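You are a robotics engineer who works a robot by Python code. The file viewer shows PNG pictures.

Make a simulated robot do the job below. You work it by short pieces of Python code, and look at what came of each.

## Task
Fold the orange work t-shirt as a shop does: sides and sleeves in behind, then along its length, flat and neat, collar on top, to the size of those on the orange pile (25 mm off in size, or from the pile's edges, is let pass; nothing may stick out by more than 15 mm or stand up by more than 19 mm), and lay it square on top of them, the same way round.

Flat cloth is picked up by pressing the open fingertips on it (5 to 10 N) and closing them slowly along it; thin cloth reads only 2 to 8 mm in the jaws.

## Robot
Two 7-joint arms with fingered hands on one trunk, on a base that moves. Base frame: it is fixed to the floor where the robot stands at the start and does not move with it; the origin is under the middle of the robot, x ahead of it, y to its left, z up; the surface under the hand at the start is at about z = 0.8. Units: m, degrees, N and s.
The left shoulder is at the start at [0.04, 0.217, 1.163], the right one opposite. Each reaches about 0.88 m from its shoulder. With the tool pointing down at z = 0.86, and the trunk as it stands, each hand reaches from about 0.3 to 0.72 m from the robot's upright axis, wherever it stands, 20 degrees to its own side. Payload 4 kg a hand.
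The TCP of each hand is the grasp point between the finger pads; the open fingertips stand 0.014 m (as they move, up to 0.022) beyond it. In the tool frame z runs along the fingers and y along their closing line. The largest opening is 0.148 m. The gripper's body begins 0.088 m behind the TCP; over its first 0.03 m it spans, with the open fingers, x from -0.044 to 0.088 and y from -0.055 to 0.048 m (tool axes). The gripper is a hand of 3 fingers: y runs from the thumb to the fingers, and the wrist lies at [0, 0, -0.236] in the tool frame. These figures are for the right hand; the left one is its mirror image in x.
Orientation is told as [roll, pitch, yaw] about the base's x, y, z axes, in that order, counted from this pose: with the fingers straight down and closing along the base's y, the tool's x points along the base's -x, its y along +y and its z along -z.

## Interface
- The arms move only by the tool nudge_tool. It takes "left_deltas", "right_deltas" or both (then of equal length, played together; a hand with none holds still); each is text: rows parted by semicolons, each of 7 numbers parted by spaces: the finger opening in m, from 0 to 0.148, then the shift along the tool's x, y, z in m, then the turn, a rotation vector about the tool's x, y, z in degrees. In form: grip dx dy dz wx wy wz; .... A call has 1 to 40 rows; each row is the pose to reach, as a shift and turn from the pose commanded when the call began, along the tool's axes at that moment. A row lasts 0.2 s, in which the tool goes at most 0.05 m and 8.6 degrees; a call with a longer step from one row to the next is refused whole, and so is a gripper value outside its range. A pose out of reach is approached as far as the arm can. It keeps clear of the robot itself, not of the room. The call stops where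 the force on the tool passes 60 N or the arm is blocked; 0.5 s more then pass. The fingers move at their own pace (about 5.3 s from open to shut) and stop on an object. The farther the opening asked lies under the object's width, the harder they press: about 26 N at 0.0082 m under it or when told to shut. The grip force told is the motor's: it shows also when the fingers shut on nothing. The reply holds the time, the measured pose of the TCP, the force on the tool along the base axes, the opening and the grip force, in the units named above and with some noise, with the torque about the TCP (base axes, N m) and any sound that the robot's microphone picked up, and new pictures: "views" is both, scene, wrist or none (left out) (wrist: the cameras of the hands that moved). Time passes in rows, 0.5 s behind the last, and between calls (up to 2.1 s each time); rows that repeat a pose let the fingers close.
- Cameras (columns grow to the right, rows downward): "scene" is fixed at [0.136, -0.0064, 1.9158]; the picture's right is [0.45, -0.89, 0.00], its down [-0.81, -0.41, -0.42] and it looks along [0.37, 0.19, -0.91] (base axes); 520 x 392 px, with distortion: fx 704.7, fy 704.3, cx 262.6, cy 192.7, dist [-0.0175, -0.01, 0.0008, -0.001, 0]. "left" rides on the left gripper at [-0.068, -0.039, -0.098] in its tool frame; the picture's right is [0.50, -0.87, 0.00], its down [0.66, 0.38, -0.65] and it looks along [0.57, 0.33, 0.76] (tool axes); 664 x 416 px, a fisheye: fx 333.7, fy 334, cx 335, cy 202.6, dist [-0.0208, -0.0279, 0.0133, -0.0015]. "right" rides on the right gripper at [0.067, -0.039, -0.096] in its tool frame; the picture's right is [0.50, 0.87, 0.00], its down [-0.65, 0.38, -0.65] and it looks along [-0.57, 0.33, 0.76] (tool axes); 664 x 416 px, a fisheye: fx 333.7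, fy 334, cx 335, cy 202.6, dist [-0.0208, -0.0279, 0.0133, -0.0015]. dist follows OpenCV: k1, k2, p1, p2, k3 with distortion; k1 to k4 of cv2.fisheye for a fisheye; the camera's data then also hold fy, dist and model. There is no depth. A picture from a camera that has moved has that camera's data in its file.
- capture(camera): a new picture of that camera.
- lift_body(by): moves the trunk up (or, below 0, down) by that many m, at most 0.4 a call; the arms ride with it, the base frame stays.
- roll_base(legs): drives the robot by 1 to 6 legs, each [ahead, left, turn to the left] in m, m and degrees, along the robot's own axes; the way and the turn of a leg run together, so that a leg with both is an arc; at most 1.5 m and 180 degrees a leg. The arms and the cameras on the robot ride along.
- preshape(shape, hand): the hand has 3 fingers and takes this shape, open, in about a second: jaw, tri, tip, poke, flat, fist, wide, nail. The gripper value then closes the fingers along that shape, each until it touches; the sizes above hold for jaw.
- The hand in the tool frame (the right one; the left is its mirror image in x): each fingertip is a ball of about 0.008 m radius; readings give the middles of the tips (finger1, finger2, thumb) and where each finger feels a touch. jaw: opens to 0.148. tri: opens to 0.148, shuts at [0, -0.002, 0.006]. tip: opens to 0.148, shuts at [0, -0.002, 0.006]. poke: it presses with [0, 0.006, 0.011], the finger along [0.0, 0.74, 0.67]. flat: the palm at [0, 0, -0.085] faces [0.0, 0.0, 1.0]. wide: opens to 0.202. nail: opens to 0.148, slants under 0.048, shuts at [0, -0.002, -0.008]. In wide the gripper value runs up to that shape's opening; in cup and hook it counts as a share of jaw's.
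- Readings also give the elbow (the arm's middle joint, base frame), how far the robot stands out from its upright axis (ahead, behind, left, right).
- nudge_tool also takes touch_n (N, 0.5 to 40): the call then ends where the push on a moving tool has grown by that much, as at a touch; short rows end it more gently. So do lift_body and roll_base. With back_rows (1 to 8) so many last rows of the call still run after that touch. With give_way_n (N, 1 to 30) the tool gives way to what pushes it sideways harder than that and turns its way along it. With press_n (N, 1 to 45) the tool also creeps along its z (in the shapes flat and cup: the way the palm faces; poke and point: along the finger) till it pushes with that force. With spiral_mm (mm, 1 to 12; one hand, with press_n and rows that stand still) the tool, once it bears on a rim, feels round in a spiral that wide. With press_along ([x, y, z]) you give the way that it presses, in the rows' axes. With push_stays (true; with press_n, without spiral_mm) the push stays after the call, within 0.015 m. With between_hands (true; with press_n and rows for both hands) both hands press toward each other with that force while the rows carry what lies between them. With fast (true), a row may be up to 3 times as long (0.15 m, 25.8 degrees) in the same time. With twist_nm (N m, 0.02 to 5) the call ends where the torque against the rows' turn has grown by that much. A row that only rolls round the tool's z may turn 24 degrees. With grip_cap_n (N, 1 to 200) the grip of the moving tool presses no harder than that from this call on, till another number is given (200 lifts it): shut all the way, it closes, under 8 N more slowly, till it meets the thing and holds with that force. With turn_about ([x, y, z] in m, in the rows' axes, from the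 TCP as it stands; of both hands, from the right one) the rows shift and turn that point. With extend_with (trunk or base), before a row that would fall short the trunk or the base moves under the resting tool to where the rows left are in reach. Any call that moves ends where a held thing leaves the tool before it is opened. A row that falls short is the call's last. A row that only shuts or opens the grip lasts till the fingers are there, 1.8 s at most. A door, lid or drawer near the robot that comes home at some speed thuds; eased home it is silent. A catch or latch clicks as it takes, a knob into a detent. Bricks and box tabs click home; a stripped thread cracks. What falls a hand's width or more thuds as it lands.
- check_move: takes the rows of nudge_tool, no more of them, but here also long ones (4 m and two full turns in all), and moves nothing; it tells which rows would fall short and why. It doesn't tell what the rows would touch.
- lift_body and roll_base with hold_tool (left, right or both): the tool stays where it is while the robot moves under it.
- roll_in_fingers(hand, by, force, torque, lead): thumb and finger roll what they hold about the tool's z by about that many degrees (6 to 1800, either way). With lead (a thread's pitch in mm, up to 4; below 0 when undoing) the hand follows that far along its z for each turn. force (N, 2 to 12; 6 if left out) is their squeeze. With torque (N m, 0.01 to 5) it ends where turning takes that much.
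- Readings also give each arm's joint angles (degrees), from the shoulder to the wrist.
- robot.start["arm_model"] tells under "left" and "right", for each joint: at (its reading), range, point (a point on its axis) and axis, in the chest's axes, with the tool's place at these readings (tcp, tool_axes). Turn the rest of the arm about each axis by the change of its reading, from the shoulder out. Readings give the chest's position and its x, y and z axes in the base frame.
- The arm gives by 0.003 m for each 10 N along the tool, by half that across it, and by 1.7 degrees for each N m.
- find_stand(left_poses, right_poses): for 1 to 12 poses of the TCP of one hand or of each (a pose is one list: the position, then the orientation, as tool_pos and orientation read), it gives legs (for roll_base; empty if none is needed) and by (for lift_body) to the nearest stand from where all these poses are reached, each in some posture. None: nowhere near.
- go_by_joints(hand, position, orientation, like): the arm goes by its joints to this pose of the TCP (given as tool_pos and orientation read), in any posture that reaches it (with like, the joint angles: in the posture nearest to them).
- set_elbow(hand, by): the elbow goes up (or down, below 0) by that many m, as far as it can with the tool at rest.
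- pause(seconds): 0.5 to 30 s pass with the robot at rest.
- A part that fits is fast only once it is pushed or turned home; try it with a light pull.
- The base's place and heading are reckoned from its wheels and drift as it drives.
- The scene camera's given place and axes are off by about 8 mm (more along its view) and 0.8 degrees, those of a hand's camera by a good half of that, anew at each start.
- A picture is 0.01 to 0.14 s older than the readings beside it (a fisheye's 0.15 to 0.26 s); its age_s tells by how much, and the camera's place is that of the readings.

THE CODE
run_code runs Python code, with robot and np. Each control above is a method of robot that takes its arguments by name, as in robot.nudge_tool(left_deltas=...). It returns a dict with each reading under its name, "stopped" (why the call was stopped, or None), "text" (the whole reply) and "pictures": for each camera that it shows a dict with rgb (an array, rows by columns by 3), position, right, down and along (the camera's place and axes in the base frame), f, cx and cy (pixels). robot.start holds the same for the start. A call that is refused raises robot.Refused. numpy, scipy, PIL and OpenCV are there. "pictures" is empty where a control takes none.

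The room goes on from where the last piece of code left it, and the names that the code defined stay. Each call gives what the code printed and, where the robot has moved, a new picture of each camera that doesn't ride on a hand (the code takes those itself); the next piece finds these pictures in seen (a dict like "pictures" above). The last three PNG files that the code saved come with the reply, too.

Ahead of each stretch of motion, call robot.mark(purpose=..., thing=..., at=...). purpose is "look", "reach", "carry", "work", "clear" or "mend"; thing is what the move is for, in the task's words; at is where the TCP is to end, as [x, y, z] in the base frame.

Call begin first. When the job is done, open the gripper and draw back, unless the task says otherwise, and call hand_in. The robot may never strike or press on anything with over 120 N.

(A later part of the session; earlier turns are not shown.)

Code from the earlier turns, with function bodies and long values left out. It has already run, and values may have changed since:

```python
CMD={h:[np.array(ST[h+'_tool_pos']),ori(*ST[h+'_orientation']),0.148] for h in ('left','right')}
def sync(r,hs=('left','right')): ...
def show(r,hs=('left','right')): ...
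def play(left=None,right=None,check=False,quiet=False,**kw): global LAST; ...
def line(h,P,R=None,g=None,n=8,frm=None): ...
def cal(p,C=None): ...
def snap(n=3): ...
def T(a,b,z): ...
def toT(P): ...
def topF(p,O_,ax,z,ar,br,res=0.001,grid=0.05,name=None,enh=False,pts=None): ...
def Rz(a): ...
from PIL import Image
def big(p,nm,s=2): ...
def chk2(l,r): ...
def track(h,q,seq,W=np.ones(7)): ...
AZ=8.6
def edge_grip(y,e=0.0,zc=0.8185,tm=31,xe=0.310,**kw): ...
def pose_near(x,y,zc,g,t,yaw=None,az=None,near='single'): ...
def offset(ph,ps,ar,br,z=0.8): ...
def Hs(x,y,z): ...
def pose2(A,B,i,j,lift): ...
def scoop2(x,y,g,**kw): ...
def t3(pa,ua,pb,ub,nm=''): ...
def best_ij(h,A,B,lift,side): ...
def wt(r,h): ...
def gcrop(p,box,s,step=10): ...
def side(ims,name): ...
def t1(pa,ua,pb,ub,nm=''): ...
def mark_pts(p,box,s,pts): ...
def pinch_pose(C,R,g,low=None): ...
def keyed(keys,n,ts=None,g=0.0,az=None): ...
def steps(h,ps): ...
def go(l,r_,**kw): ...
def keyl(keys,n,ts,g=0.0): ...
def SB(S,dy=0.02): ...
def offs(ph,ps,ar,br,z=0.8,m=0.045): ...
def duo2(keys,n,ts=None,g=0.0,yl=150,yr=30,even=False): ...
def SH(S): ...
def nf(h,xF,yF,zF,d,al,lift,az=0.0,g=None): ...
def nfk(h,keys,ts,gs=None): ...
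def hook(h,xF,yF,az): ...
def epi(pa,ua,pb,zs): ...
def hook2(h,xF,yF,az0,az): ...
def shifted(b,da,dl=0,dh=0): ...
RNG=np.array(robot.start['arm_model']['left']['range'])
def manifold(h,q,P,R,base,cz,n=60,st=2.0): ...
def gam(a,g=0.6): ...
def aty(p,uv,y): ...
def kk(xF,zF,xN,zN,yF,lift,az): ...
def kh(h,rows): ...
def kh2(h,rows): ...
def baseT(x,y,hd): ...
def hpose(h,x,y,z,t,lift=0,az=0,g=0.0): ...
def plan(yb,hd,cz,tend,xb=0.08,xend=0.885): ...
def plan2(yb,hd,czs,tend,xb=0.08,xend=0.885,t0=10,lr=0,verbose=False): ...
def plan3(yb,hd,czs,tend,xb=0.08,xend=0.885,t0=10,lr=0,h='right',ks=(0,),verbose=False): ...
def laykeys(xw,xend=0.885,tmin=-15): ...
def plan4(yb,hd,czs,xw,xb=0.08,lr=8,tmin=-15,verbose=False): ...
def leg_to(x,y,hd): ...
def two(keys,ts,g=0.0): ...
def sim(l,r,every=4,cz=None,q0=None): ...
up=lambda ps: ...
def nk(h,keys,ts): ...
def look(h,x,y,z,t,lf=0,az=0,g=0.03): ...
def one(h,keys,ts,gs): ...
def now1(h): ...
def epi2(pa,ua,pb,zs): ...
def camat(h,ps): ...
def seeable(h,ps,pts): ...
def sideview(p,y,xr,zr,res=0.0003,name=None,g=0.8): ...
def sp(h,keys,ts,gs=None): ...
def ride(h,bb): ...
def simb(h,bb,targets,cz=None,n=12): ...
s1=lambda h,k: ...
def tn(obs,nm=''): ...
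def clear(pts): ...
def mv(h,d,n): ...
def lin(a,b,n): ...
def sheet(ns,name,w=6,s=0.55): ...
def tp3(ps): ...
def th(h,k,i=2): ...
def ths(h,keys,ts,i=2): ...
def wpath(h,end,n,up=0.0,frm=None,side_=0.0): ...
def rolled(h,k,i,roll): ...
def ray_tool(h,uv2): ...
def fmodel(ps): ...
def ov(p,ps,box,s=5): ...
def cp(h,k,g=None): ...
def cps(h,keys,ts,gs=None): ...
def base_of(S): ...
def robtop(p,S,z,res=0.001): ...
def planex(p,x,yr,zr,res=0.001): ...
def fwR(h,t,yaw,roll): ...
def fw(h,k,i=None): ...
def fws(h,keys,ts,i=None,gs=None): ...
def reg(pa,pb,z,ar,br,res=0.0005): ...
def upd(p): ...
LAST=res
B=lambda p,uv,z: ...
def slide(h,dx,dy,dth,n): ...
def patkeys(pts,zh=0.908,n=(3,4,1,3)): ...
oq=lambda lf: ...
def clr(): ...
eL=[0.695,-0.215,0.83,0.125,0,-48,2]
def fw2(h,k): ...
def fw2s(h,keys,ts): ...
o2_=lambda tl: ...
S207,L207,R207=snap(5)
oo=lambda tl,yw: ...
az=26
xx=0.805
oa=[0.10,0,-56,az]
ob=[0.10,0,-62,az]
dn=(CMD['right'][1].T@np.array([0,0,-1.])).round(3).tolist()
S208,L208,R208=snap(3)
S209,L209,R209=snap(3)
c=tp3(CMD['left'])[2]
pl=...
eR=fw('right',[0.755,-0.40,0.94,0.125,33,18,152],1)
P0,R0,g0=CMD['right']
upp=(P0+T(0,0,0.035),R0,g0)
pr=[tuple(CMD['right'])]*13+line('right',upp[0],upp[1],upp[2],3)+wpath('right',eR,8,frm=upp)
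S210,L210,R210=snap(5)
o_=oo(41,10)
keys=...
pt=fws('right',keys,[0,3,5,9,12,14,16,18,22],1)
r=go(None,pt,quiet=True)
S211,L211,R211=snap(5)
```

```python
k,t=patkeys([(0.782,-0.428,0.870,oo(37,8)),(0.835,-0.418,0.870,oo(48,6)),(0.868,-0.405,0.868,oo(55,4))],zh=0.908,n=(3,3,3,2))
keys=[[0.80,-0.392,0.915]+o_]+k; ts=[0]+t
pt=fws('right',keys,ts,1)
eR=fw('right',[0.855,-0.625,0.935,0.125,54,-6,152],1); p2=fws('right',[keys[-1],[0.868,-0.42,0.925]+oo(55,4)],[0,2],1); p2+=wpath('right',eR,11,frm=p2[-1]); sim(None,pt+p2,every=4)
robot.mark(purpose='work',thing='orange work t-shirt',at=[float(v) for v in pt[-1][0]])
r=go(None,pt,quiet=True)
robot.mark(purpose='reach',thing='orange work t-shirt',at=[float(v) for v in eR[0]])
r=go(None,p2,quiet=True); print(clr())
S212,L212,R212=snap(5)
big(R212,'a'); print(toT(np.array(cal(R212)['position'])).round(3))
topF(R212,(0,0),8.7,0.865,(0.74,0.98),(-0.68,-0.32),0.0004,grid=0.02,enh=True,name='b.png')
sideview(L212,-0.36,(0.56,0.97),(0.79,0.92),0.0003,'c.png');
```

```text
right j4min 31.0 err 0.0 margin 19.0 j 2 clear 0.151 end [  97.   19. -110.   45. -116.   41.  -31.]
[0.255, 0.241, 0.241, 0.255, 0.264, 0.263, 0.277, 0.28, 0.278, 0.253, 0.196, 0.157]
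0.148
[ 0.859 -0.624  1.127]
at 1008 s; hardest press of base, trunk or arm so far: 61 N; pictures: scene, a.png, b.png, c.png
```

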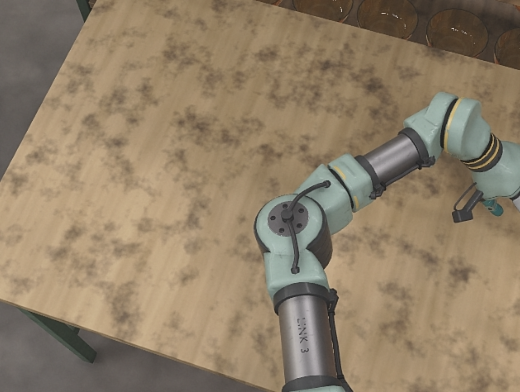

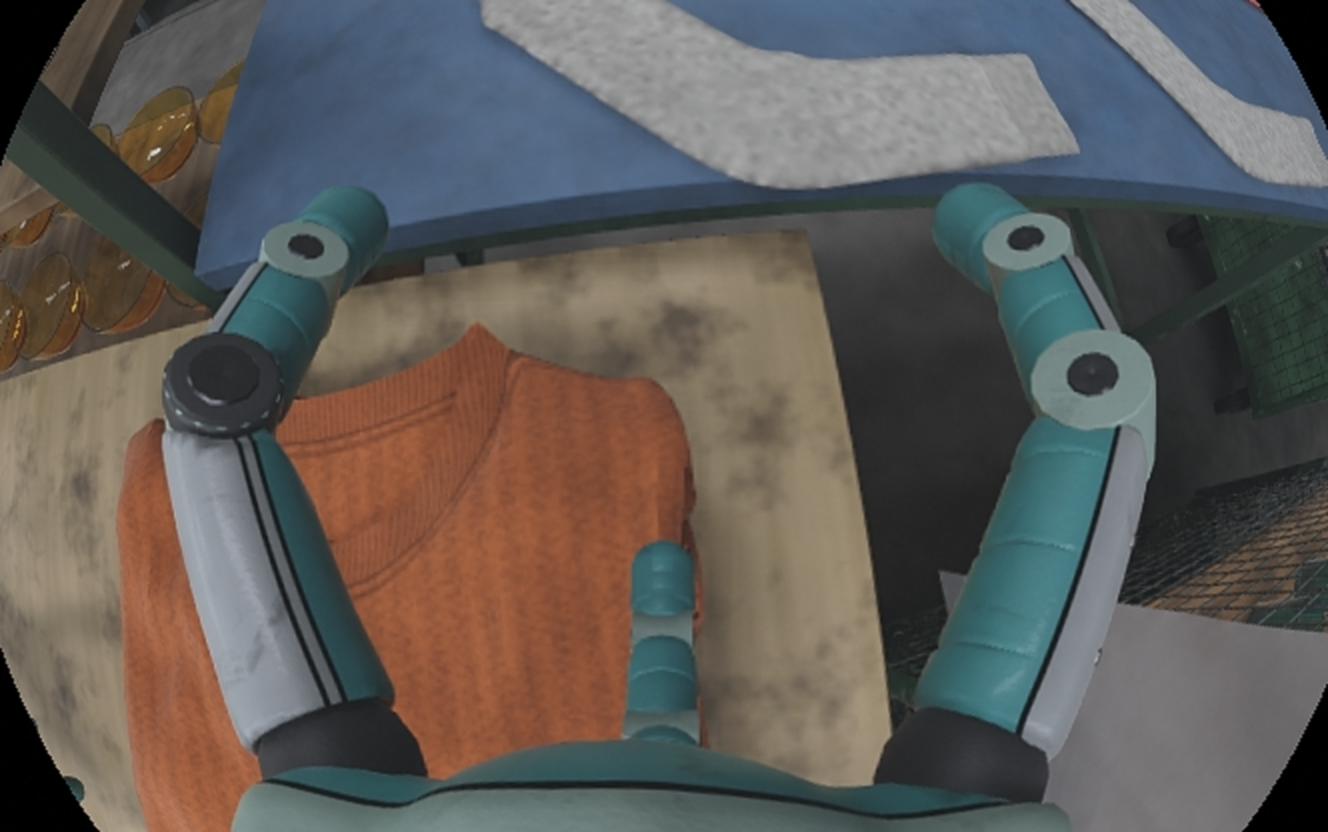

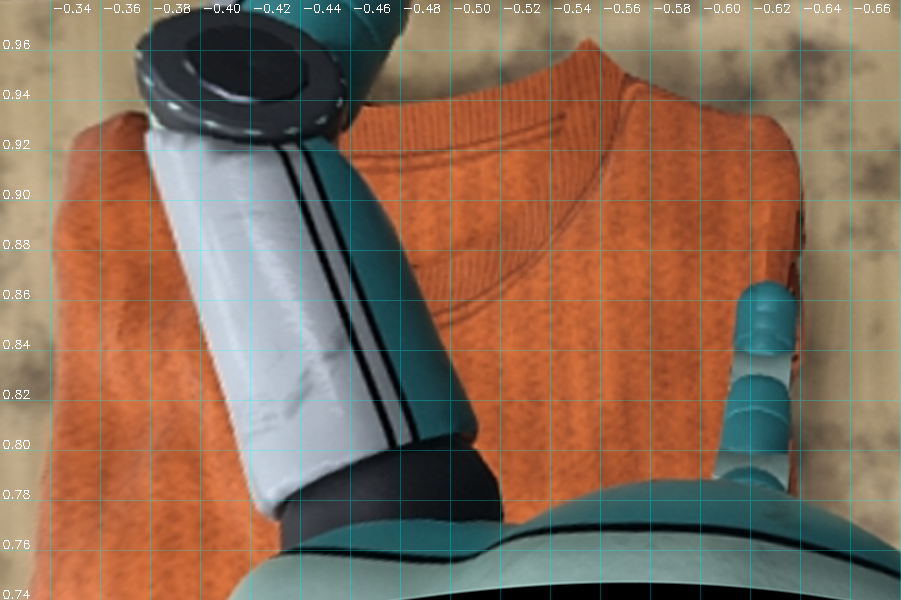

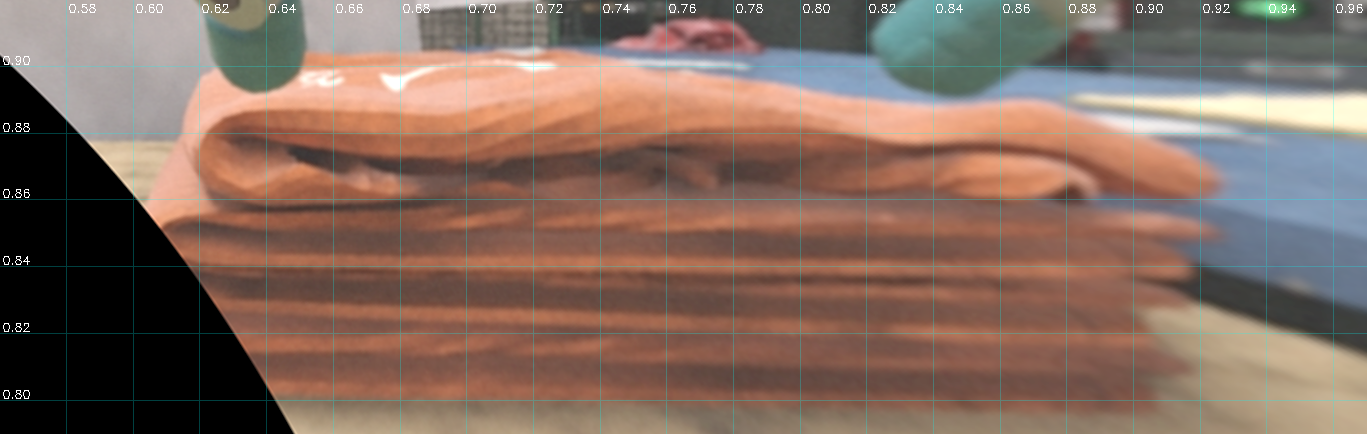

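```python
S213,L213,R213=snap(213)
print(CMD)
print(LAST['text'][:1500])
```

```text
{'left': [array([ 0.72758721, -0.15048355,  0.88764652]), array([[ 0.98290652,  0.12308748,  0.13669848],
       [ 0.18394595, -0.65771213, -0.73044189],
       [ 0.        ,  0.74314483, -0.66911098]]), 0.1281062045245538], 'right': [array([ 0.97617549, -0.48429219,  0.99562745]), array([[ 0.54052258, -0.2340496 ,  0.80811888],
       [-0.44450292, -0.89496636,  0.03810992],
       [ 0.71431961, -0.37981047, -0.58778525]]), 0.125]}
time_s: 1008.0
left_tool_pos: [0.7283, -0.1515, 0.888]
left_orientation: [48.1, -0.1, -169.1]
left_ft_force: [-1.9, 0.3, -0.4]
left_ft_torque: [-0.06, -0.23, 0.28]
left_finger_gap: 0.1274
left_gripper_force: 0.0
left_shape: jaw
left_fingertips: [[-0.0616, 0.0361, 0.007], [0.062, 0.0359, 0.0065], [0.0001, -0.0717, 0.0059]]
left_joint angles: [71.6, 37.0, -70.2, 71.9, -88.4, 74.9, 100.9]
left_elbow: [0.433, 0.132, 1.042]
right_tool_pos: [0.9761, -0.4839, 0.9954]
right_orientation: [-32.8, 45.7, 140.7]
right_ft_force: [-1.8, -3.2, 1.6]
right_ft_torque: [0.32, 0.17, 0.47]
right_finger_gap: 0.126
right_gripper_force: 0.1
right_shape: jaw
right_fingertips: [[0.0607, 0.0352, 0.0059], [-0.0617, 0.0345, 0.0061], [-0.0001, -0.0702, 0.0059]]
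right_joint angles: [97.4, 19.9, -109.6, 46.7, -118.7, 41.6, -28.8]
right_elbow: [0.52, -0.593, 1.165]
right joints allow a turn about the tool's z of: [230.0, -140.0]
trunk travel left (down, up): [-0.301, 0.205]
robot x, y, heading: [0.1182, -0.2942, 2.4]
stands out: [0.89, 0.28, 0.49, 0.39]
chest position: [0.1215, -0.2953, 1.1293]
chest axes: [[0.9991, 0.0424, -0.0057], [-0.0424, 0.9991, -0.0005], [0.0056, 0.0007, 1.0]]
hardest press of base, trunk or arm so far: 61 N
stops so far: 1
at 1008 s; hardest press of base, trunk or arm so far: 61 N; pictures: none, as the robot has not moved
```

```python
big(R213,'r213.png',2); big(L213,'l213.png',2)
```

```text
at 1008 s; hardest press of base, trunk or arm so far: 61 N; pictures: r213.png.png, l213.png.png
```

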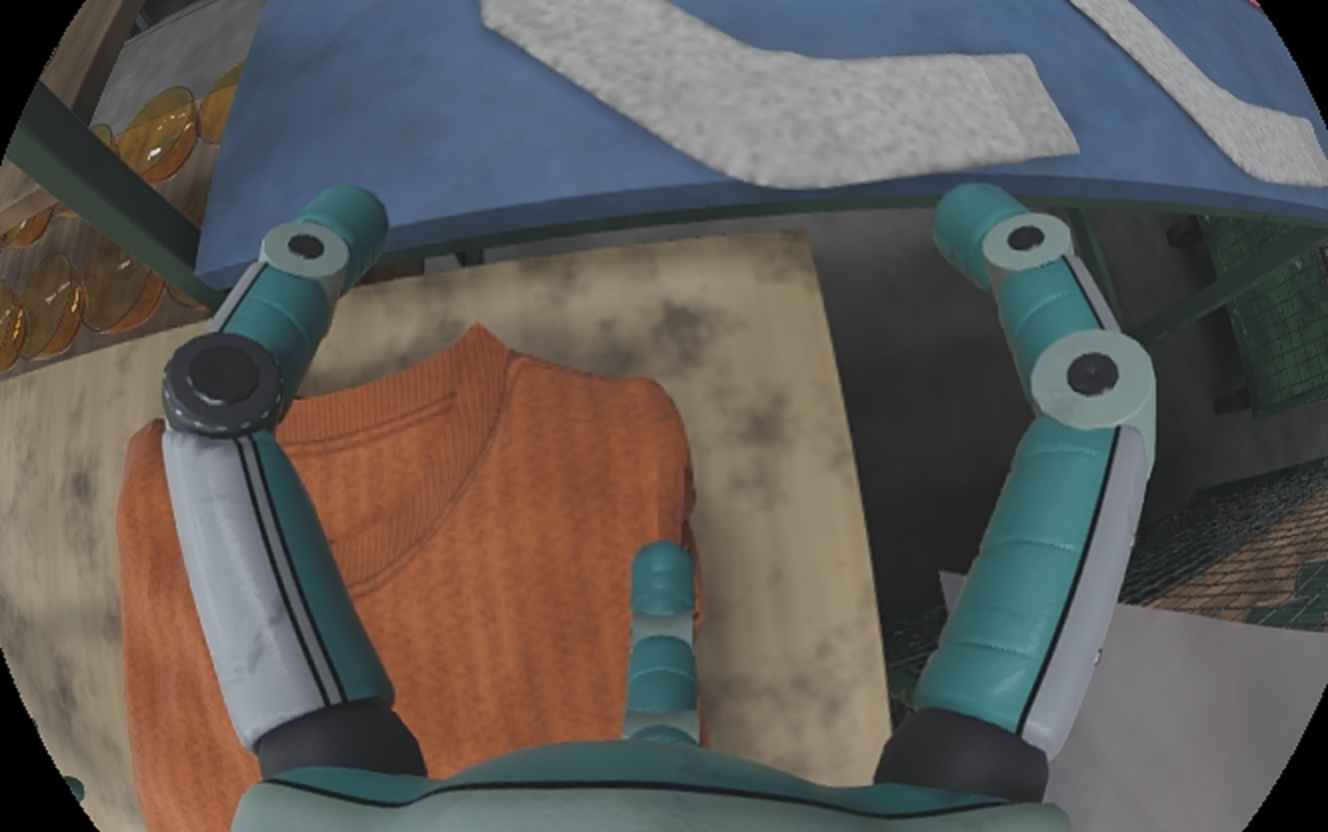

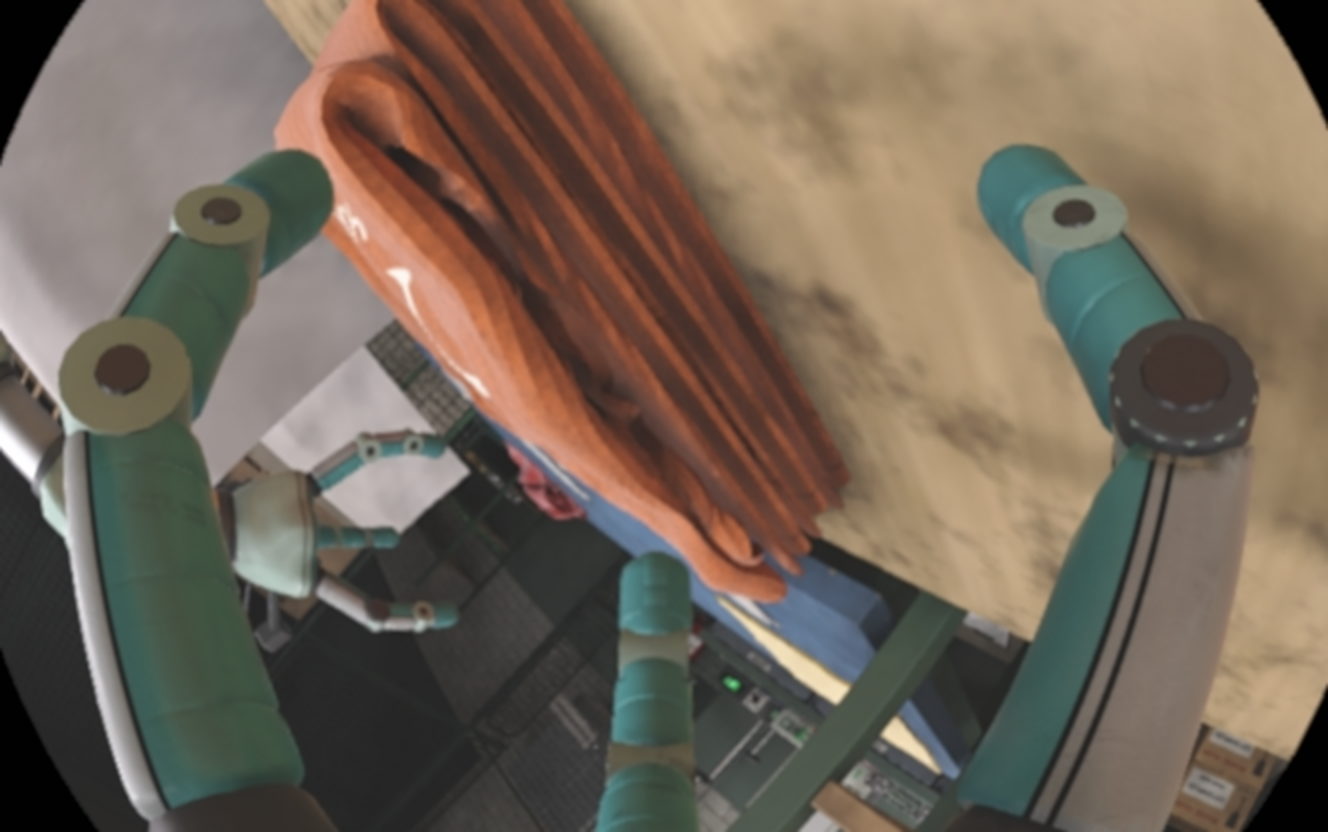

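```python
for n in range(200,214):
    for c in 'LR':
        k=f'{c}{n}'
        if k in globals():
            p=globals()[k]; print(k, np.round(toT(np.array(p['position'])),3), np.round(p['along'],2))
```

```text
L200 [ 0.594 -0.16   0.909] [ 0.7  -0.66 -0.26]
R200 [ 0.762 -0.632  1.009] [-0.61 -0.01 -0.79]
L201 [ 0.594 -0.16   0.909] [ 0.7  -0.66 -0.26]
R201 [ 0.806 -0.356  1.108] [-0.16 -0.1  -0.98]
L202 [ 0.735 -0.294  0.93 ] [ 0.96 -0.21 -0.17]
R202 [ 0.821 -0.519  1.131] [-0.14 -0.06 -0.99]
L203 [ 0.734 -0.362  0.937] [ 0.97 -0.22 -0.08]
R203 [ 0.822 -0.519  1.13 ] [-0.14 -0.06 -0.99]
L204 [ 0.625 -0.162  0.925] [ 0.7  -0.66 -0.26]
R204 [ 0.813 -0.361  1.1  ] [-0.14 -0.1  -0.99]
L205 [ 0.625 -0.162  0.925] [ 0.7  -0.66 -0.26]
R205 [ 0.854 -0.379  1.088] [ 0.13  0.02 -0.99]
L206 [ 0.625 -0.161  0.925] [ 0.7  -0.66 -0.26]
R206 [ 0.725 -0.335  1.041] [ 0.04 -0.57 -0.82]
L207 [ 0.625 -0.162  0.925] [ 0.7  -0.66 -0.26]
R207 [ 0.811 -0.363  1.122] [-0.12 -0.09 -0.99]
L208 [ 0.711 -0.312  0.96 ] [ 0.93 -0.34 -0.15]
R208 [ 0.836 -0.553  1.047] [-0.03 -0.02 -1.  ]
L209 [ 0.708 -0.363  0.937] [ 0.93 -0.35 -0.07]
R209 [ 0.837 -0.553  1.048] [-0.03 -0.02 -1.  ]
L210 [ 0.625 -0.163  0.924] [ 0.7  -0.66 -0.26]
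R210 [ 0.82  -0.372  1.102] [-0.11 -0.08 -0.99]
L211 [ 0.626 -0.162  0.924] [ 0.7  -0.66 -0.26]
R211 [ 0.844 -0.379  1.09 ] [ 0.01 -0.02 -1.  ]
L212 [ 0.626 -0.163  0.924] [ 0.7  -0.66 -0.26]
R212 [ 0.86  -0.62   1.115] [ 0.23 -0.01 -0.97]
L213 [ 0.626 -0.163  0.924] [ 0.7  -0.66 -0.26]
R213 [ 0.86  -0.62   1.115] [ 0.23 -0.01 -0.97]
at 1008 s; hardest press of base, trunk or arm so far: 61 N; pictures: none, as the robot has not moved
```

```python
a=topF(R211,(0,0),8.7,0.872,(0.56,1.0),(-0.72,-0.28),0.0007,0.05,None,True)
b=topF(R209,(0,0),8.7,0.872,(0.56,1.0),(-0.72,-0.28),0.0007,0.05,None,True)
c=topF(R213,(0,0),8.7,0.868,(0.56,1.0),(-0.72,-0.28),0.0007,0.05,None,True)
Image.fromarray(np.hstack([a,c])).save('t1.png'); Image.fromarray(b).save('t2.png')
big(R211,'r211',2)
```

```text
at 1008 s; hardest press of base, trunk or arm so far: 61 N; pictures: t1.png, t2.png, r211.png
```

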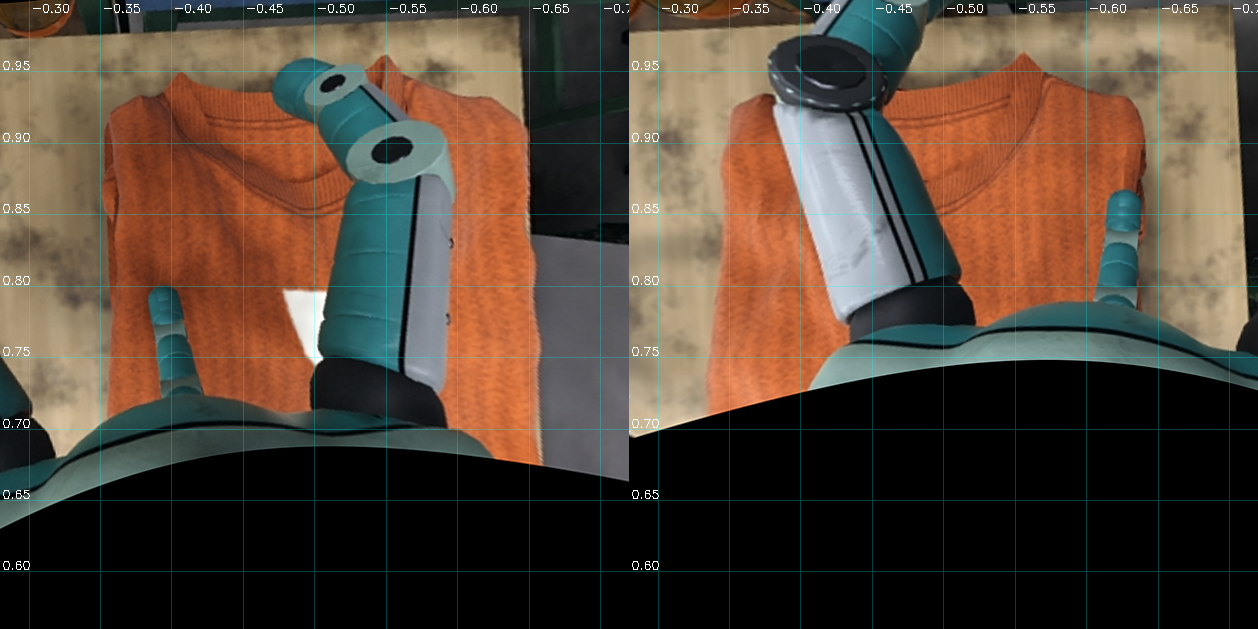

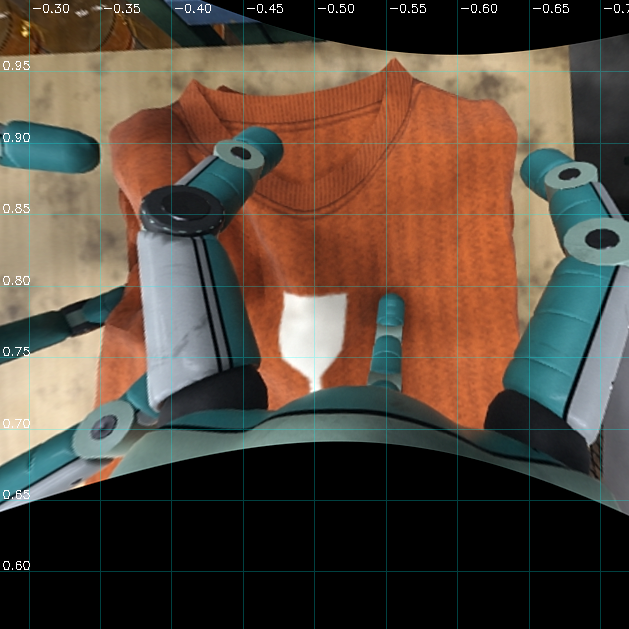

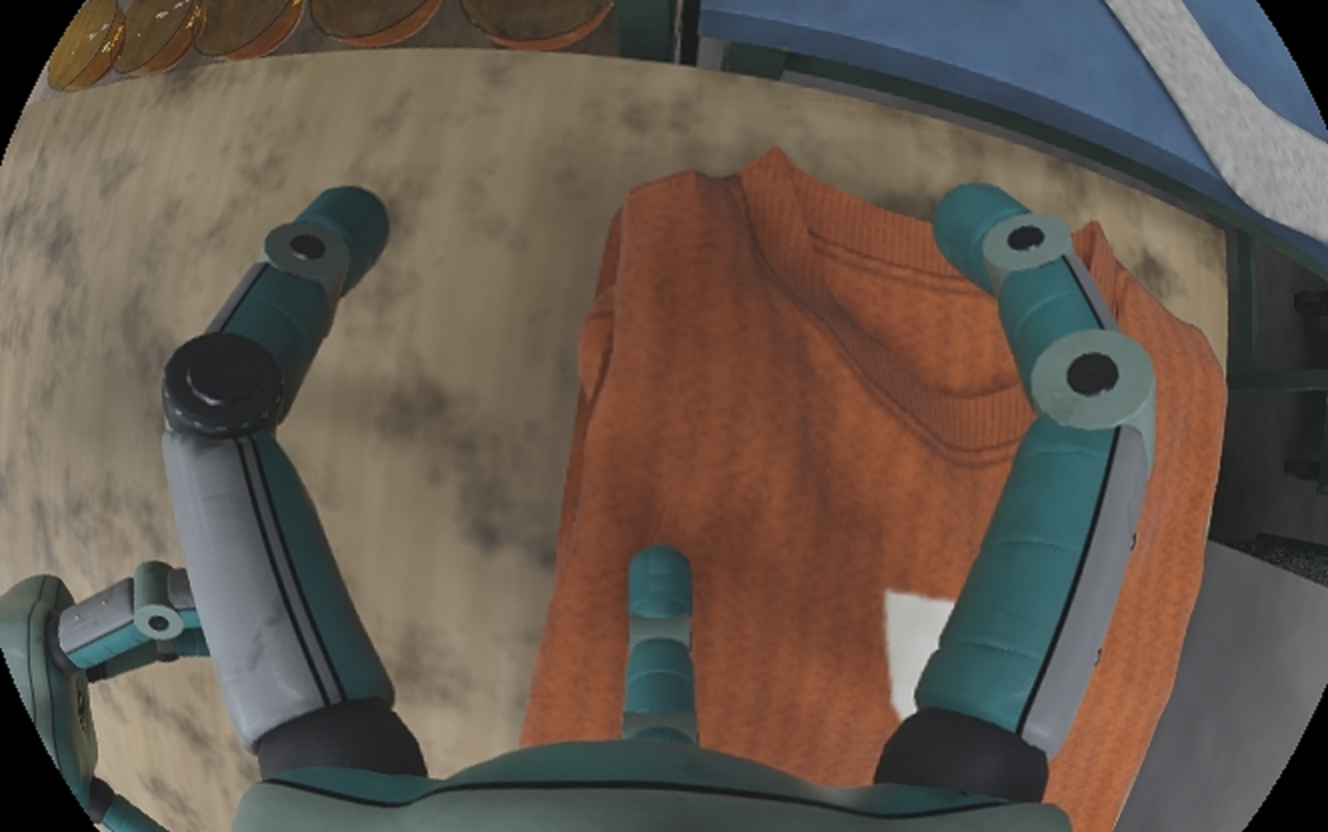

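```python
def simb(h,ps,bb,q0=None,cz=None,every=3):
    cz=LAST['chest position'][2] if cz is None else cz
    tr=track(h,LAST[h+'_joint angles'] if q0 is None else q0,[(P,R,bb,cz) for P,R,g in ps]); Q=np.array([t[0] for t in tr]); mg=np.minimum(Q-RNG[:,0],RNG[:,1]-Q).min(0)
    print(h,'err',round(max(t[2] for t in tr),4),'margin',mg.min().round(),'j',mg.argmin()+1,'end',Q[-1].round(0), [round(float(clear(t[1])),3) for t in tr[::every]] if h=='right' else '')
    return Q[-1]
b0=np.array(LAST['robot x, y, heading']); print(toT(np.r_[b0[:2],0]),b0[2]-AZ,clr())
for back in (0.09,0.11):
  for (tl,yw) in ((40,18),(44,12),(38,22)):
    d=Rz(b0[2])@np.array([-back,0,0]); bb=b0+np.r_[d[:2],0]
    frm=(CMD['right'][0]+d,CMD['right'][1],CMD['right'][2])
    o=oo(tl,yw)
    ps=wpath('right',fw('right',[0.69,-0.668,0.905]+o,1),10,frm=frm)
    ps+=fws('right',[[0.69,-0.668,0.905]+o,[0.69,-0.668,0.87]+o,[0.69,-0.65,0.866]+o,[0.69,-0.597,0.871]+o,[0.69,-0.67,0.88]+o],[0,4,7,14,20],1)
    print(back,tl,yw); simb('right',ps,bb)
print(tp3(fw('right',[0.69,-0.597,0.871]+oo(40,18),1)).round(3))
print(tp3(th('left',[0.70,-0.352,0.844,0.125,0,-48,2])).round(3))
```

```text
[ 0.07233904 -0.30869393  0.        ] -6.199999999999999 0.148
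0.09 40 18
right err 0.0 margin 38.0 j 3 end [ 91.  29. -99.  43. -88.  53. -91.] [0.155, 0.131, 0.105, 0.089, 0.09, 0.094, 0.105, 0.12, 0.122, 0.105]
0.09 44 12
right err 0.0 margin 38.0 j 3 end [  92.   33. -103.   54.  -95.   44.  -71.] [0.155, 0.127, 0.096, 0.077, 0.077, 0.083, 0.095, 0.104, 0.106, 0.094]
0.09 38 22
right err 0.0 margin 33.0 j 4 end [  90.   26.  -98.   35.  -85.   59. -103.] [0.156, 0.134, 0.112, 0.1, 0.1, 0.104, 0.113, 0.126, 0.129, 0.113]
0.11 40 18
right err 0.0 margin 24.0 j 4 end [  89.   21.  -95.   26.  -84.   58. -104.] [0.159, 0.141, 0.125, 0.115, 0.115, 0.122, 0.129, 0.14, 0.143, 0.128]
0.11 44 12
right err 0.0 margin 38.0 j 3 end [ 90.  28. -99.  43. -91.  47. -81.] [0.158, 0.135, 0.111, 0.095, 0.096, 0.101, 0.112, 0.127, 0.129, 0.112]
0.11 38 22
right err 0.0585 margin -40.0 j 4 end [  93.   24. -110.   33.  -67.   55. -106.] [0.159, 0.144, 0.138, 0.113, 0.112, 0.122, 0.147, 0.175, 0.18, 0.147]
[[ 0.786 -0.626  0.94 ]
 [ 0.69  -0.597  0.871]
 [ 0.746 -0.511  0.938]]
[[ 0.765 -0.422  0.924]
 [ 0.64  -0.426  0.924]
 [ 0.7   -0.352  0.844]]
at 1008 s; hardest press of base, trunk or arm so far: 61 N; pictures: none, as the robot has not moved
```

```python
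robot.mark(purpose='reach',thing='orange t-shirt (near right side roll)',at=[round(float(v),3) for v in fw('right',[0.69,-0.66,0.905]+oo(40,18),1)[0]])
r=robot.roll_base(legs=[[-0.108,0,0]],hold_tool='left'); LAST=r; sync(r,['left','right']); show(r)
b0=np.array(LAST['robot x, y, heading']); print(toT(np.r_[b0[:2],0]),b0[2]-AZ,clr())
o=oo(39.5,19)
pr=wpath('right',fw('right',[0.69,-0.66,0.906]+o,1),10)
pl=wpath('left',th('left',[0.70,-0.325,0.843,0.125,0,-48,2]),10)
full=pr+fws('right',[[0.69,-0.66,0.906]+o,[0.69,-0.66,0.87]+o,[0.69,-0.65,0.866]+o,[0.69,-0.597,0.871]+o,[0.69,-0.664,0.88]+o],[0,4,7,14,20],1)
sim(pl,full,2); print(chk2(None,full)); print(chk2(pl,pr)); print(steps('left',pl),steps('right',pr)); print([tp3(p)[:,2].min().round(3) for p in pr])
```

```text
t 1010.3 stopped None
left [0.7305, -0.1513, 0.8873] [48.1, -0.2, -169.1] F [-1.9, 0.1, -0.2] gap 0.1274 gf 0.0 q [78.1, 21.4, -72.8, 35.4, -85.7, 87.1, 77.5]
   tips [[-0.0616, 0.0361, 0.007], [0.062, 0.0359, 0.0065], [0.0001, -0.0717, 0.0059]] elbow [0.413, 0.041, 1.067]
right [0.9044, -0.4866, 0.9943] [-32.8, 45.7, 140.8] F [-1.6, -3.8, 1.1] gap 0.126 gf 0.1 q [97.4, 19.9, -109.7, 46.8, -118.7, 41.6, -28.7]
   tips [[0.0607, 0.0352, 0.0059], [-0.0617, 0.0345, 0.0061], [-0.0001, -0.0702, 0.0059]] elbow [0.447, -0.596, 1.165]
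base [0.0428, -0.297, 2.7] chest [0.0499, -0.2987, 1.1293]
   hardest press of base, trunk or arm so far 61 N
   stops so far 1
   cut short leg 1
[-0.00261693 -0.30005665  0.        ] -5.8999999999999995 0.158
left j4min 14.0 err 0.366 margin -2391.0 j 7 clear 0.488 end [ -419.   882.   199.  1729.  1697. -2467.  2535.]
right j4min 44.0 err 0.0 margin 38.0 j 3 clear 0.078 end [  92.   32. -101.   51.  -90.   52.  -85.]
[0.156, 0.138, 0.118, 0.099, 0.084, 0.08, 0.08, 0.081, 0.085, 0.092, 0.101, 0.106, 0.106, 0.1, 0.087]
every row is in reach
every row is in reach
(np.float64(0.0136), np.float64(0.05)) (np.float64(0.0121), np.float64(3.56))
[np.float64(0.932), np.float64(0.929), np.float64(0.925), np.float64(0.922), np.float64(0.918), np.float64(0.915), np.float64(0.912), np.float64(0.909), np.float64(0.907), np.float64(0.906)]
at 1010 s; hardest press of base, trunk or arm so far: 61 N; pictures: scene
```

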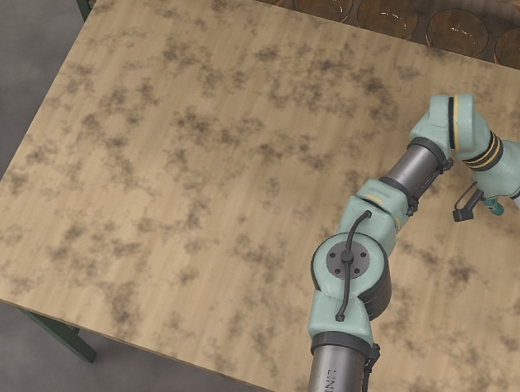

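```python
def evalst(bx,by,hd,az,lf=-48,tl=40,yw=18,cz=1.129,verbose=False):
    b0=np.array(LAST['robot x, y, heading']); b1=baseT(bx,by,hd)
    out={}
    for h in ('left','right'):
        # ride along
        P,R,g=CMD[h]; Pl=Rz(-b0[2])@(P-np.r_[b0[:2],0]); frm=(Rz(b1[2])@Pl+np.r_[b1[:2],cz-LAST['chest position'][2]],Rz(b1[2]-b0[2])@R,g)
        if h=='right':
            o=oo(tl,yw); ps=wpath(h,fw(h,[0.69,-0.66,0.906]+o,1),8,frm=frm)+fws(h,[[0.69,-0.66,0.906]+o,[0.69,-0.656,0.866]+o,[0.69,-0.597,0.871]+o],[0,3,7],1)
        else:
            ps=wpath(h,th(h,[0.695,-0.352,0.844,0.125,0,lf,az]),10,frm=frm)
        tr=track(h,LAST[h+'_joint angles'],[(P,R,b1,cz) for P,R,g in ps]); Q=np.array([t[0] for t in tr]); mg=np.minimum(Q-RNG[:,0],RNG[:,1]-Q).min()
        out[h]=(round(max(t[2] for t in tr),4),round(mg),round(Q[:,3].min()),round(min(clear(t[1]) for t in tr),3))
    return out
for az in (2,20,-20): print(az,tp3(th('left',[0.695,-0.352,0.844,0.125,0,-48,az])).round(3).tolist(), toT(th('left',[0.695,-0.352,0.844,0.125,0,-48,az])[0]-0.236*th('left',[0.695,-0.352,0.844,0.125,0,-48,az])[1][:,2]).round(3))
for st in [(-0.035,-0.297,-6),(-0.02,-0.29,-10),(-0.02,-0.27,-6),(-0.003,-0.26,-6),(-0.003,-0.27,-12)]:
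    for az in (20,35):
        print(st,az,evalst(*st,az))
```

```text
2 [[0.76, -0.422, 0.924], [0.635, -0.426, 0.924], [0.695, -0.352, 0.844]] [ 0.691 -0.221  1.06 ]
20 [[0.778, -0.399, 0.924], [0.661, -0.441, 0.924], [0.695, -0.352, 0.844]] [ 0.65  -0.228  1.06 ]
-20 [[0.729, -0.442, 0.924], [0.611, -0.399, 0.924], [0.695, -0.352, 0.844]] [ 0.74  -0.228  1.06 ]
(-0.035, -0.297, -6) 20 {'left': (np.float64(0.0), 21, 23, np.float64(0.583)), 'right': (np.float64(0.0), 30, 32, np.float64(0.115))}
(-0.035, -0.297, -6) 35 {'left': (np.float64(0.0), 27, 31, np.float64(0.568)), 'right': (np.float64(0.0), 30, 32, np.float64(0.115))}
(-0.02, -0.29, -10) 20 {'left': (np.float64(0.0), 28, 30, np.float64(0.583)), 'right': (np.float64(0.0), 28, 30, np.float64(0.121))}
(-0.02, -0.29, -10) 35 {'left': (np.float64(0.0), 14, 32, np.float64(0.568)), 'right': (np.float64(0.0), 28, 30, np.float64(0.121))}
(-0.02, -0.27, -6) 20 {'left': (np.float64(0.0), 27, 30, np.float64(0.583)), 'right': (np.float64(0.0), 36, 38, np.float64(0.114))}
(-0.02, -0.27, -6) 35 {'left': (np.float64(0.0), 20, 32, np.float64(0.568)), 'right': (np.float64(0.0), 36, 38, np.float64(0.114))}
(-0.003, -0.26, -6) 20 {'left': (np.float64(0.0), 29, 31, np.float64(0.583)), 'right': (np.float64(0.0), 39, 44, np.float64(0.103))}
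(-0.003, -0.26, -6) 35 {'left': (np.float64(0.0), 12, 33, np.float64(0.568)), 'right': (np.float64(0.0), 39, 44, np.float64(0.103))}
(-0.003, -0.27, -12) 20 {'left': (np.float64(0.0), 30, 32, np.float64(0.583)), 'right': (np.float64(0.0), 31, 33, np.float64(0.122))}
(-0.003, -0.27, -12) 35 {'left': (np.float64(0.0), 4, 33, np.float64(0.568)), 'right': (np.float64(0.0), 31, 33, np.float64(0.122))}
at 1010 s; hardest press of base, trunk or arm so far: 61 N; pictures: none, as the robot has not moved
```

```python
print(evalst(-0.026,-0.293,-9,20))
leg=leg_to(-0.026,-0.293,-9); print(leg)
r=robot.roll_base(legs=[leg]); LAST=r; sync(r,['left','right'])
b0=np.array(LAST['robot x, y, heading']); print(r['stopped'],toT(np.r_[b0[:2],0]),b0[2]-AZ,clr())
o=oo(40,18); oL=[0.125,0,-48,20]
pr=wpath('right',fw('right',[0.69,-0.66,0.906]+o,1),10)
pl=wpath('left',th('left',[0.695,-0.325,0.843]+oL),10)
full=pr+fws('right',[[0.69,-0.66,0.906]+o,[0.69,-0.66,0.87]+o,[0.69,-0.65,0.866]+o,[0.69,-0.597,0.871]+o,[0.69,-0.664,0.88]+o],[0,4,7,14,20],1)
out=sim(pl,full,2); 
tr=track('right',LAST['right_joint angles'],[(P,R,b0,LAST['chest position'][2]) for P,R,g in full]); cmin=min(clear(t[1]) for t in tr)
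print(cmin,chk2(None,full))
if cmin>=0.112:
    r=go(pl,pr); print(clr())
    S214,L214,R214=snap(); big(R214,'r',2); big(L214,'l',2)
```

```text
{'left': (np.float64(0.0), 28, 30, np.float64(0.583)), 'right': (np.float64(0.0), 27, 29, np.float64(0.122))}
[-0.0241, 0.0039, -3.1]
None [-0.02538957 -0.29748242  0.        ] -9.1 0.138
left j4min 31.0 err 0.0 margin 29.0 j 4 clear 0.61 end [ 77.  18. -72.  46. -93.  62. 118.]
right j4min 29.0 err 0.0 margin 27.0 j 4 clear 0.118 end [  89.   19.  -96.   29.  -85.   57. -101.]
[0.141, 0.134, 0.127, 0.122, 0.119, 0.118, 0.119, 0.12, 0.122, 0.126, 0.134, 0.142, 0.142, 0.134, 0.122]
0.1180588374195547 every row is in reach
t 1015.3 stopped None
left [0.7545, -0.2539, 0.9015] [48.0, 0.0, -151.4] F [-2.3, 0.6, -0.7] gap 0.1274 gf 0.0 q [77.3, 19.7, -72.6, 51.0, -94.8, 61.4, 122.2]
   tips [[-0.0616, 0.0361, 0.007], [0.062, 0.0359, 0.0065], [0.0001, -0.0717, 0.0059]] elbow [0.409, 0.013, 1.061]
right [0.8242, -0.5233, 0.9564] [-21.7, 34.4, 171.7] F [-1.3, -0.8, 0.7] gap 0.126 gf 0.0 q [92.9, 21.8, -96.8, 35.4, -87.7, 58.4, -95.8]
   tips [[0.0607, 0.0352, 0.0059], [-0.0617, 0.0345, 0.0061], [-0.0001, -0.0702, 0.0059]] elbow [0.405, -0.624, 1.144]
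base [0.02, -0.2978, -0.5] chest [0.0252, -0.2955, 1.1293]
   left joints allow a turn about the tool's z of [290.0, -50.0]
   right joints allow a turn about the tool's z of [270.0, -70.0]
   hardest press of base, trunk or arm so far 61 N
   stops so far 1
0.109
at 1015 s; hardest press of base, trunk or arm so far: 61 N; pictures: scene, r.png, l.png
```

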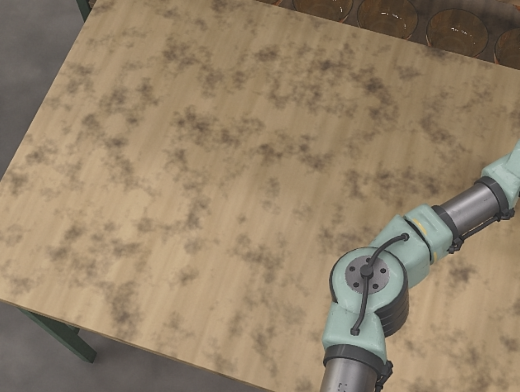

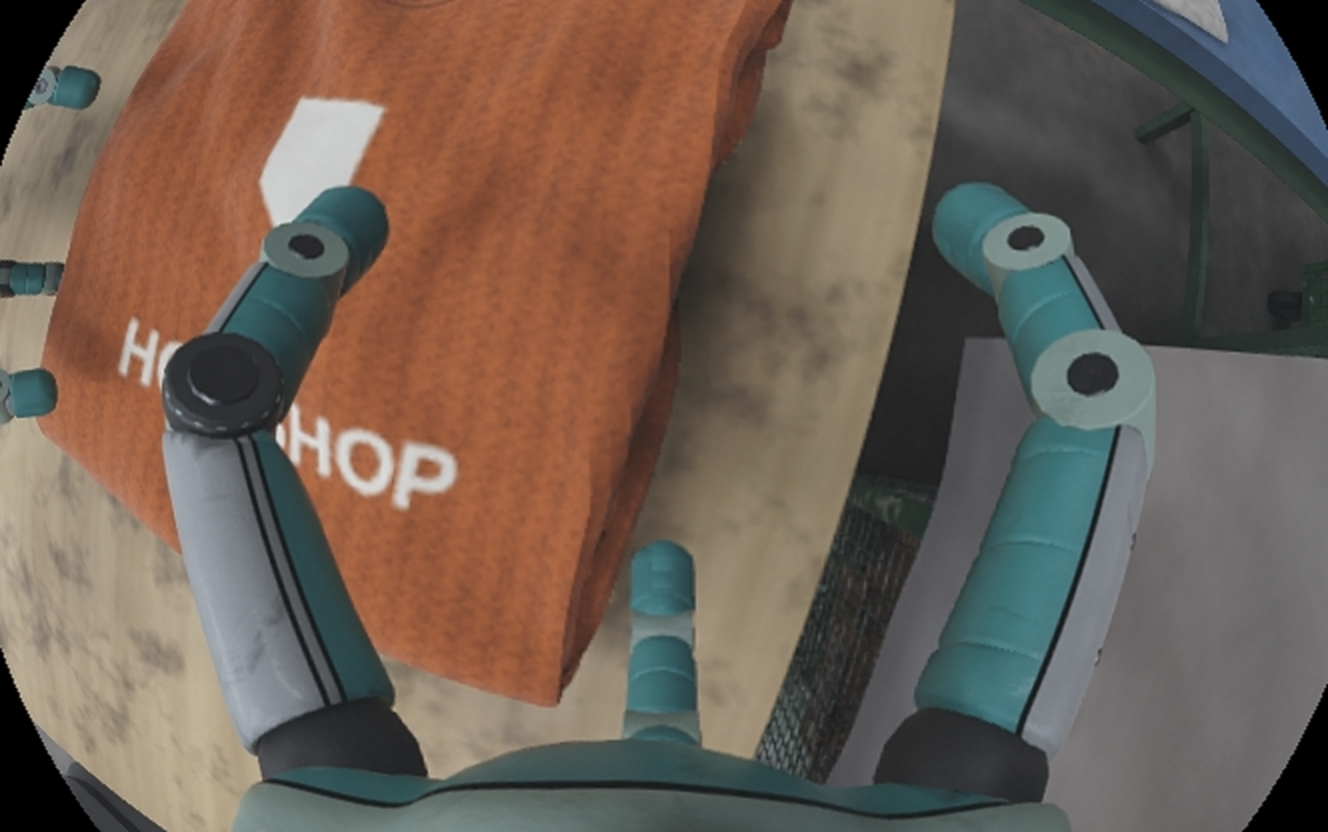

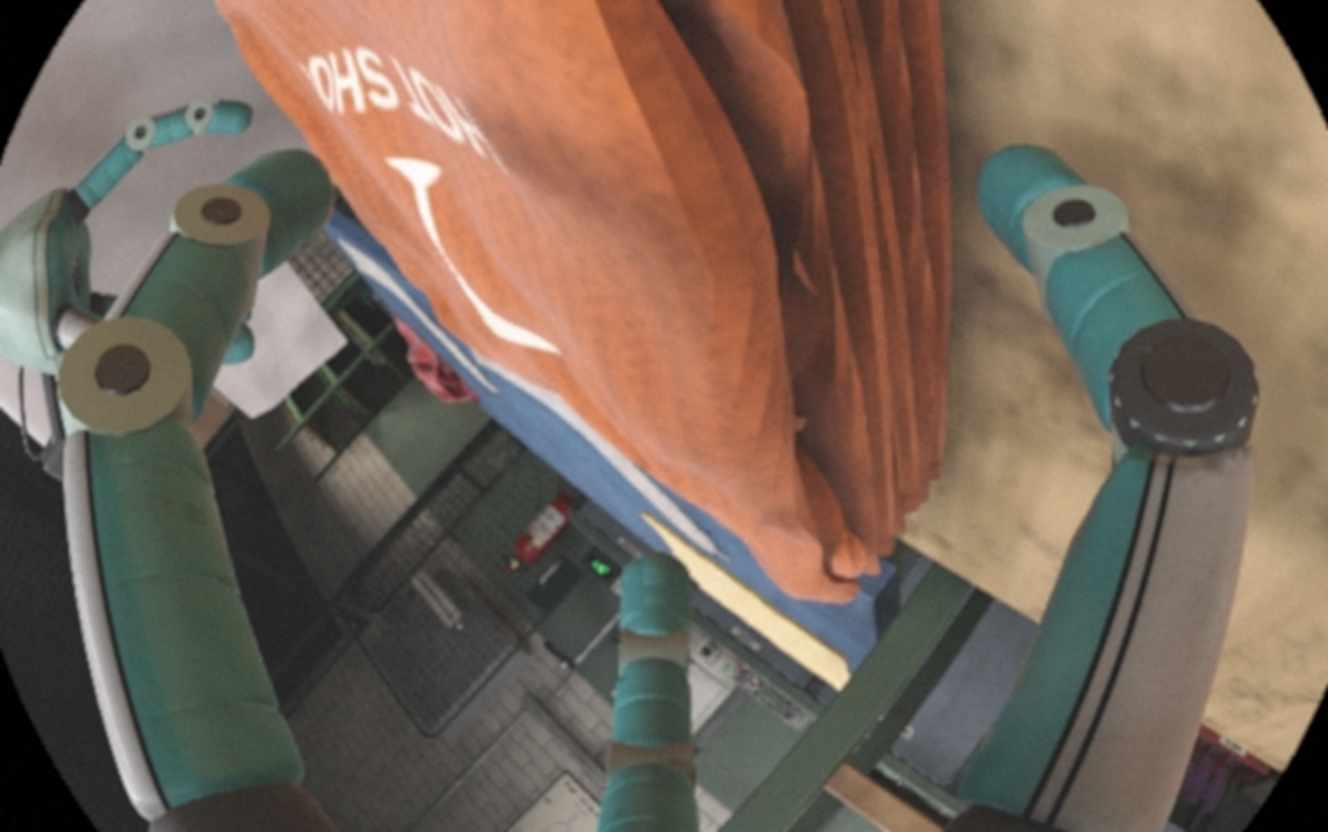

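```python
print(toT(np.array(R214['position'])).round(3),toT(np.array(L214['position'])).round(3))
a=topF(R214,(0,0),8.7,0.862,(0.58,0.86),(-0.70,-0.58),0.0003,0.02,None,True)
b=topF(R214,(0,0),8.7,0.88,(0.58,0.86),(-0.70,-0.58),0.0003,0.02,None,True)
side([a,b],'t1.png')
print(tp3(CMD['right']).round(3),tp3(CMD['left']).round(3))
sideview(L214,-0.358,(0.62,0.95),(0.79,0.92),0.0003,'t2.png')
for o2 in (oo(40,18),oo(39,21),oo(38,20)):
    ps=fws('right',[[0.69,-0.66,0.906]+oo(40,18),[0.69,-0.657,0.868]+o2,[0.69,-0.65,0.866]+o2,[0.69,-0.597,0.871]+o2,[0.69,-0.66,0.88]+o2],[0,5,7,14,20],1); sim(None,ps,2)
```

```text
[ 0.733 -0.641  1.08 ] [ 0.61  -0.294  0.937]
[[ 0.786 -0.689  0.975]
 [ 0.69  -0.66   0.906]
 [ 0.746 -0.574  0.973]] [[ 0.778 -0.372  0.923]
 [ 0.661 -0.414  0.923]
 [ 0.695 -0.325  0.843]]
right j4min 30.0 err 0.0 margin 28.0 j 4 clear 0.118 end [ 89.  19. -96.  30. -86.  57. -99.]
[0.118, 0.119, 0.12, 0.122, 0.126, 0.134, 0.141, 0.141, 0.134, 0.123]
right j4min 21.0 err 0.0 margin 19.0 j 4 clear 0.119 end [  89.   16.  -94.   21.  -84.   62. -110.]
[0.121, 0.121, 0.122, 0.129, 0.134, 0.14, 0.146, 0.146, 0.14, 0.132]
right j4min 15.0 err 0.0 margin 13.0 j 4 clear 0.122 end [  89.   13.  -94.   15.  -83.   64. -113.]
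[0.123, 0.124, 0.125, 0.132, 0.141, 0.147, 0.152, 0.152, 0.146, 0.139]
at 1015 s; hardest press of base, trunk or arm so far: 61 N; pictures: t1.png, t2.png
```

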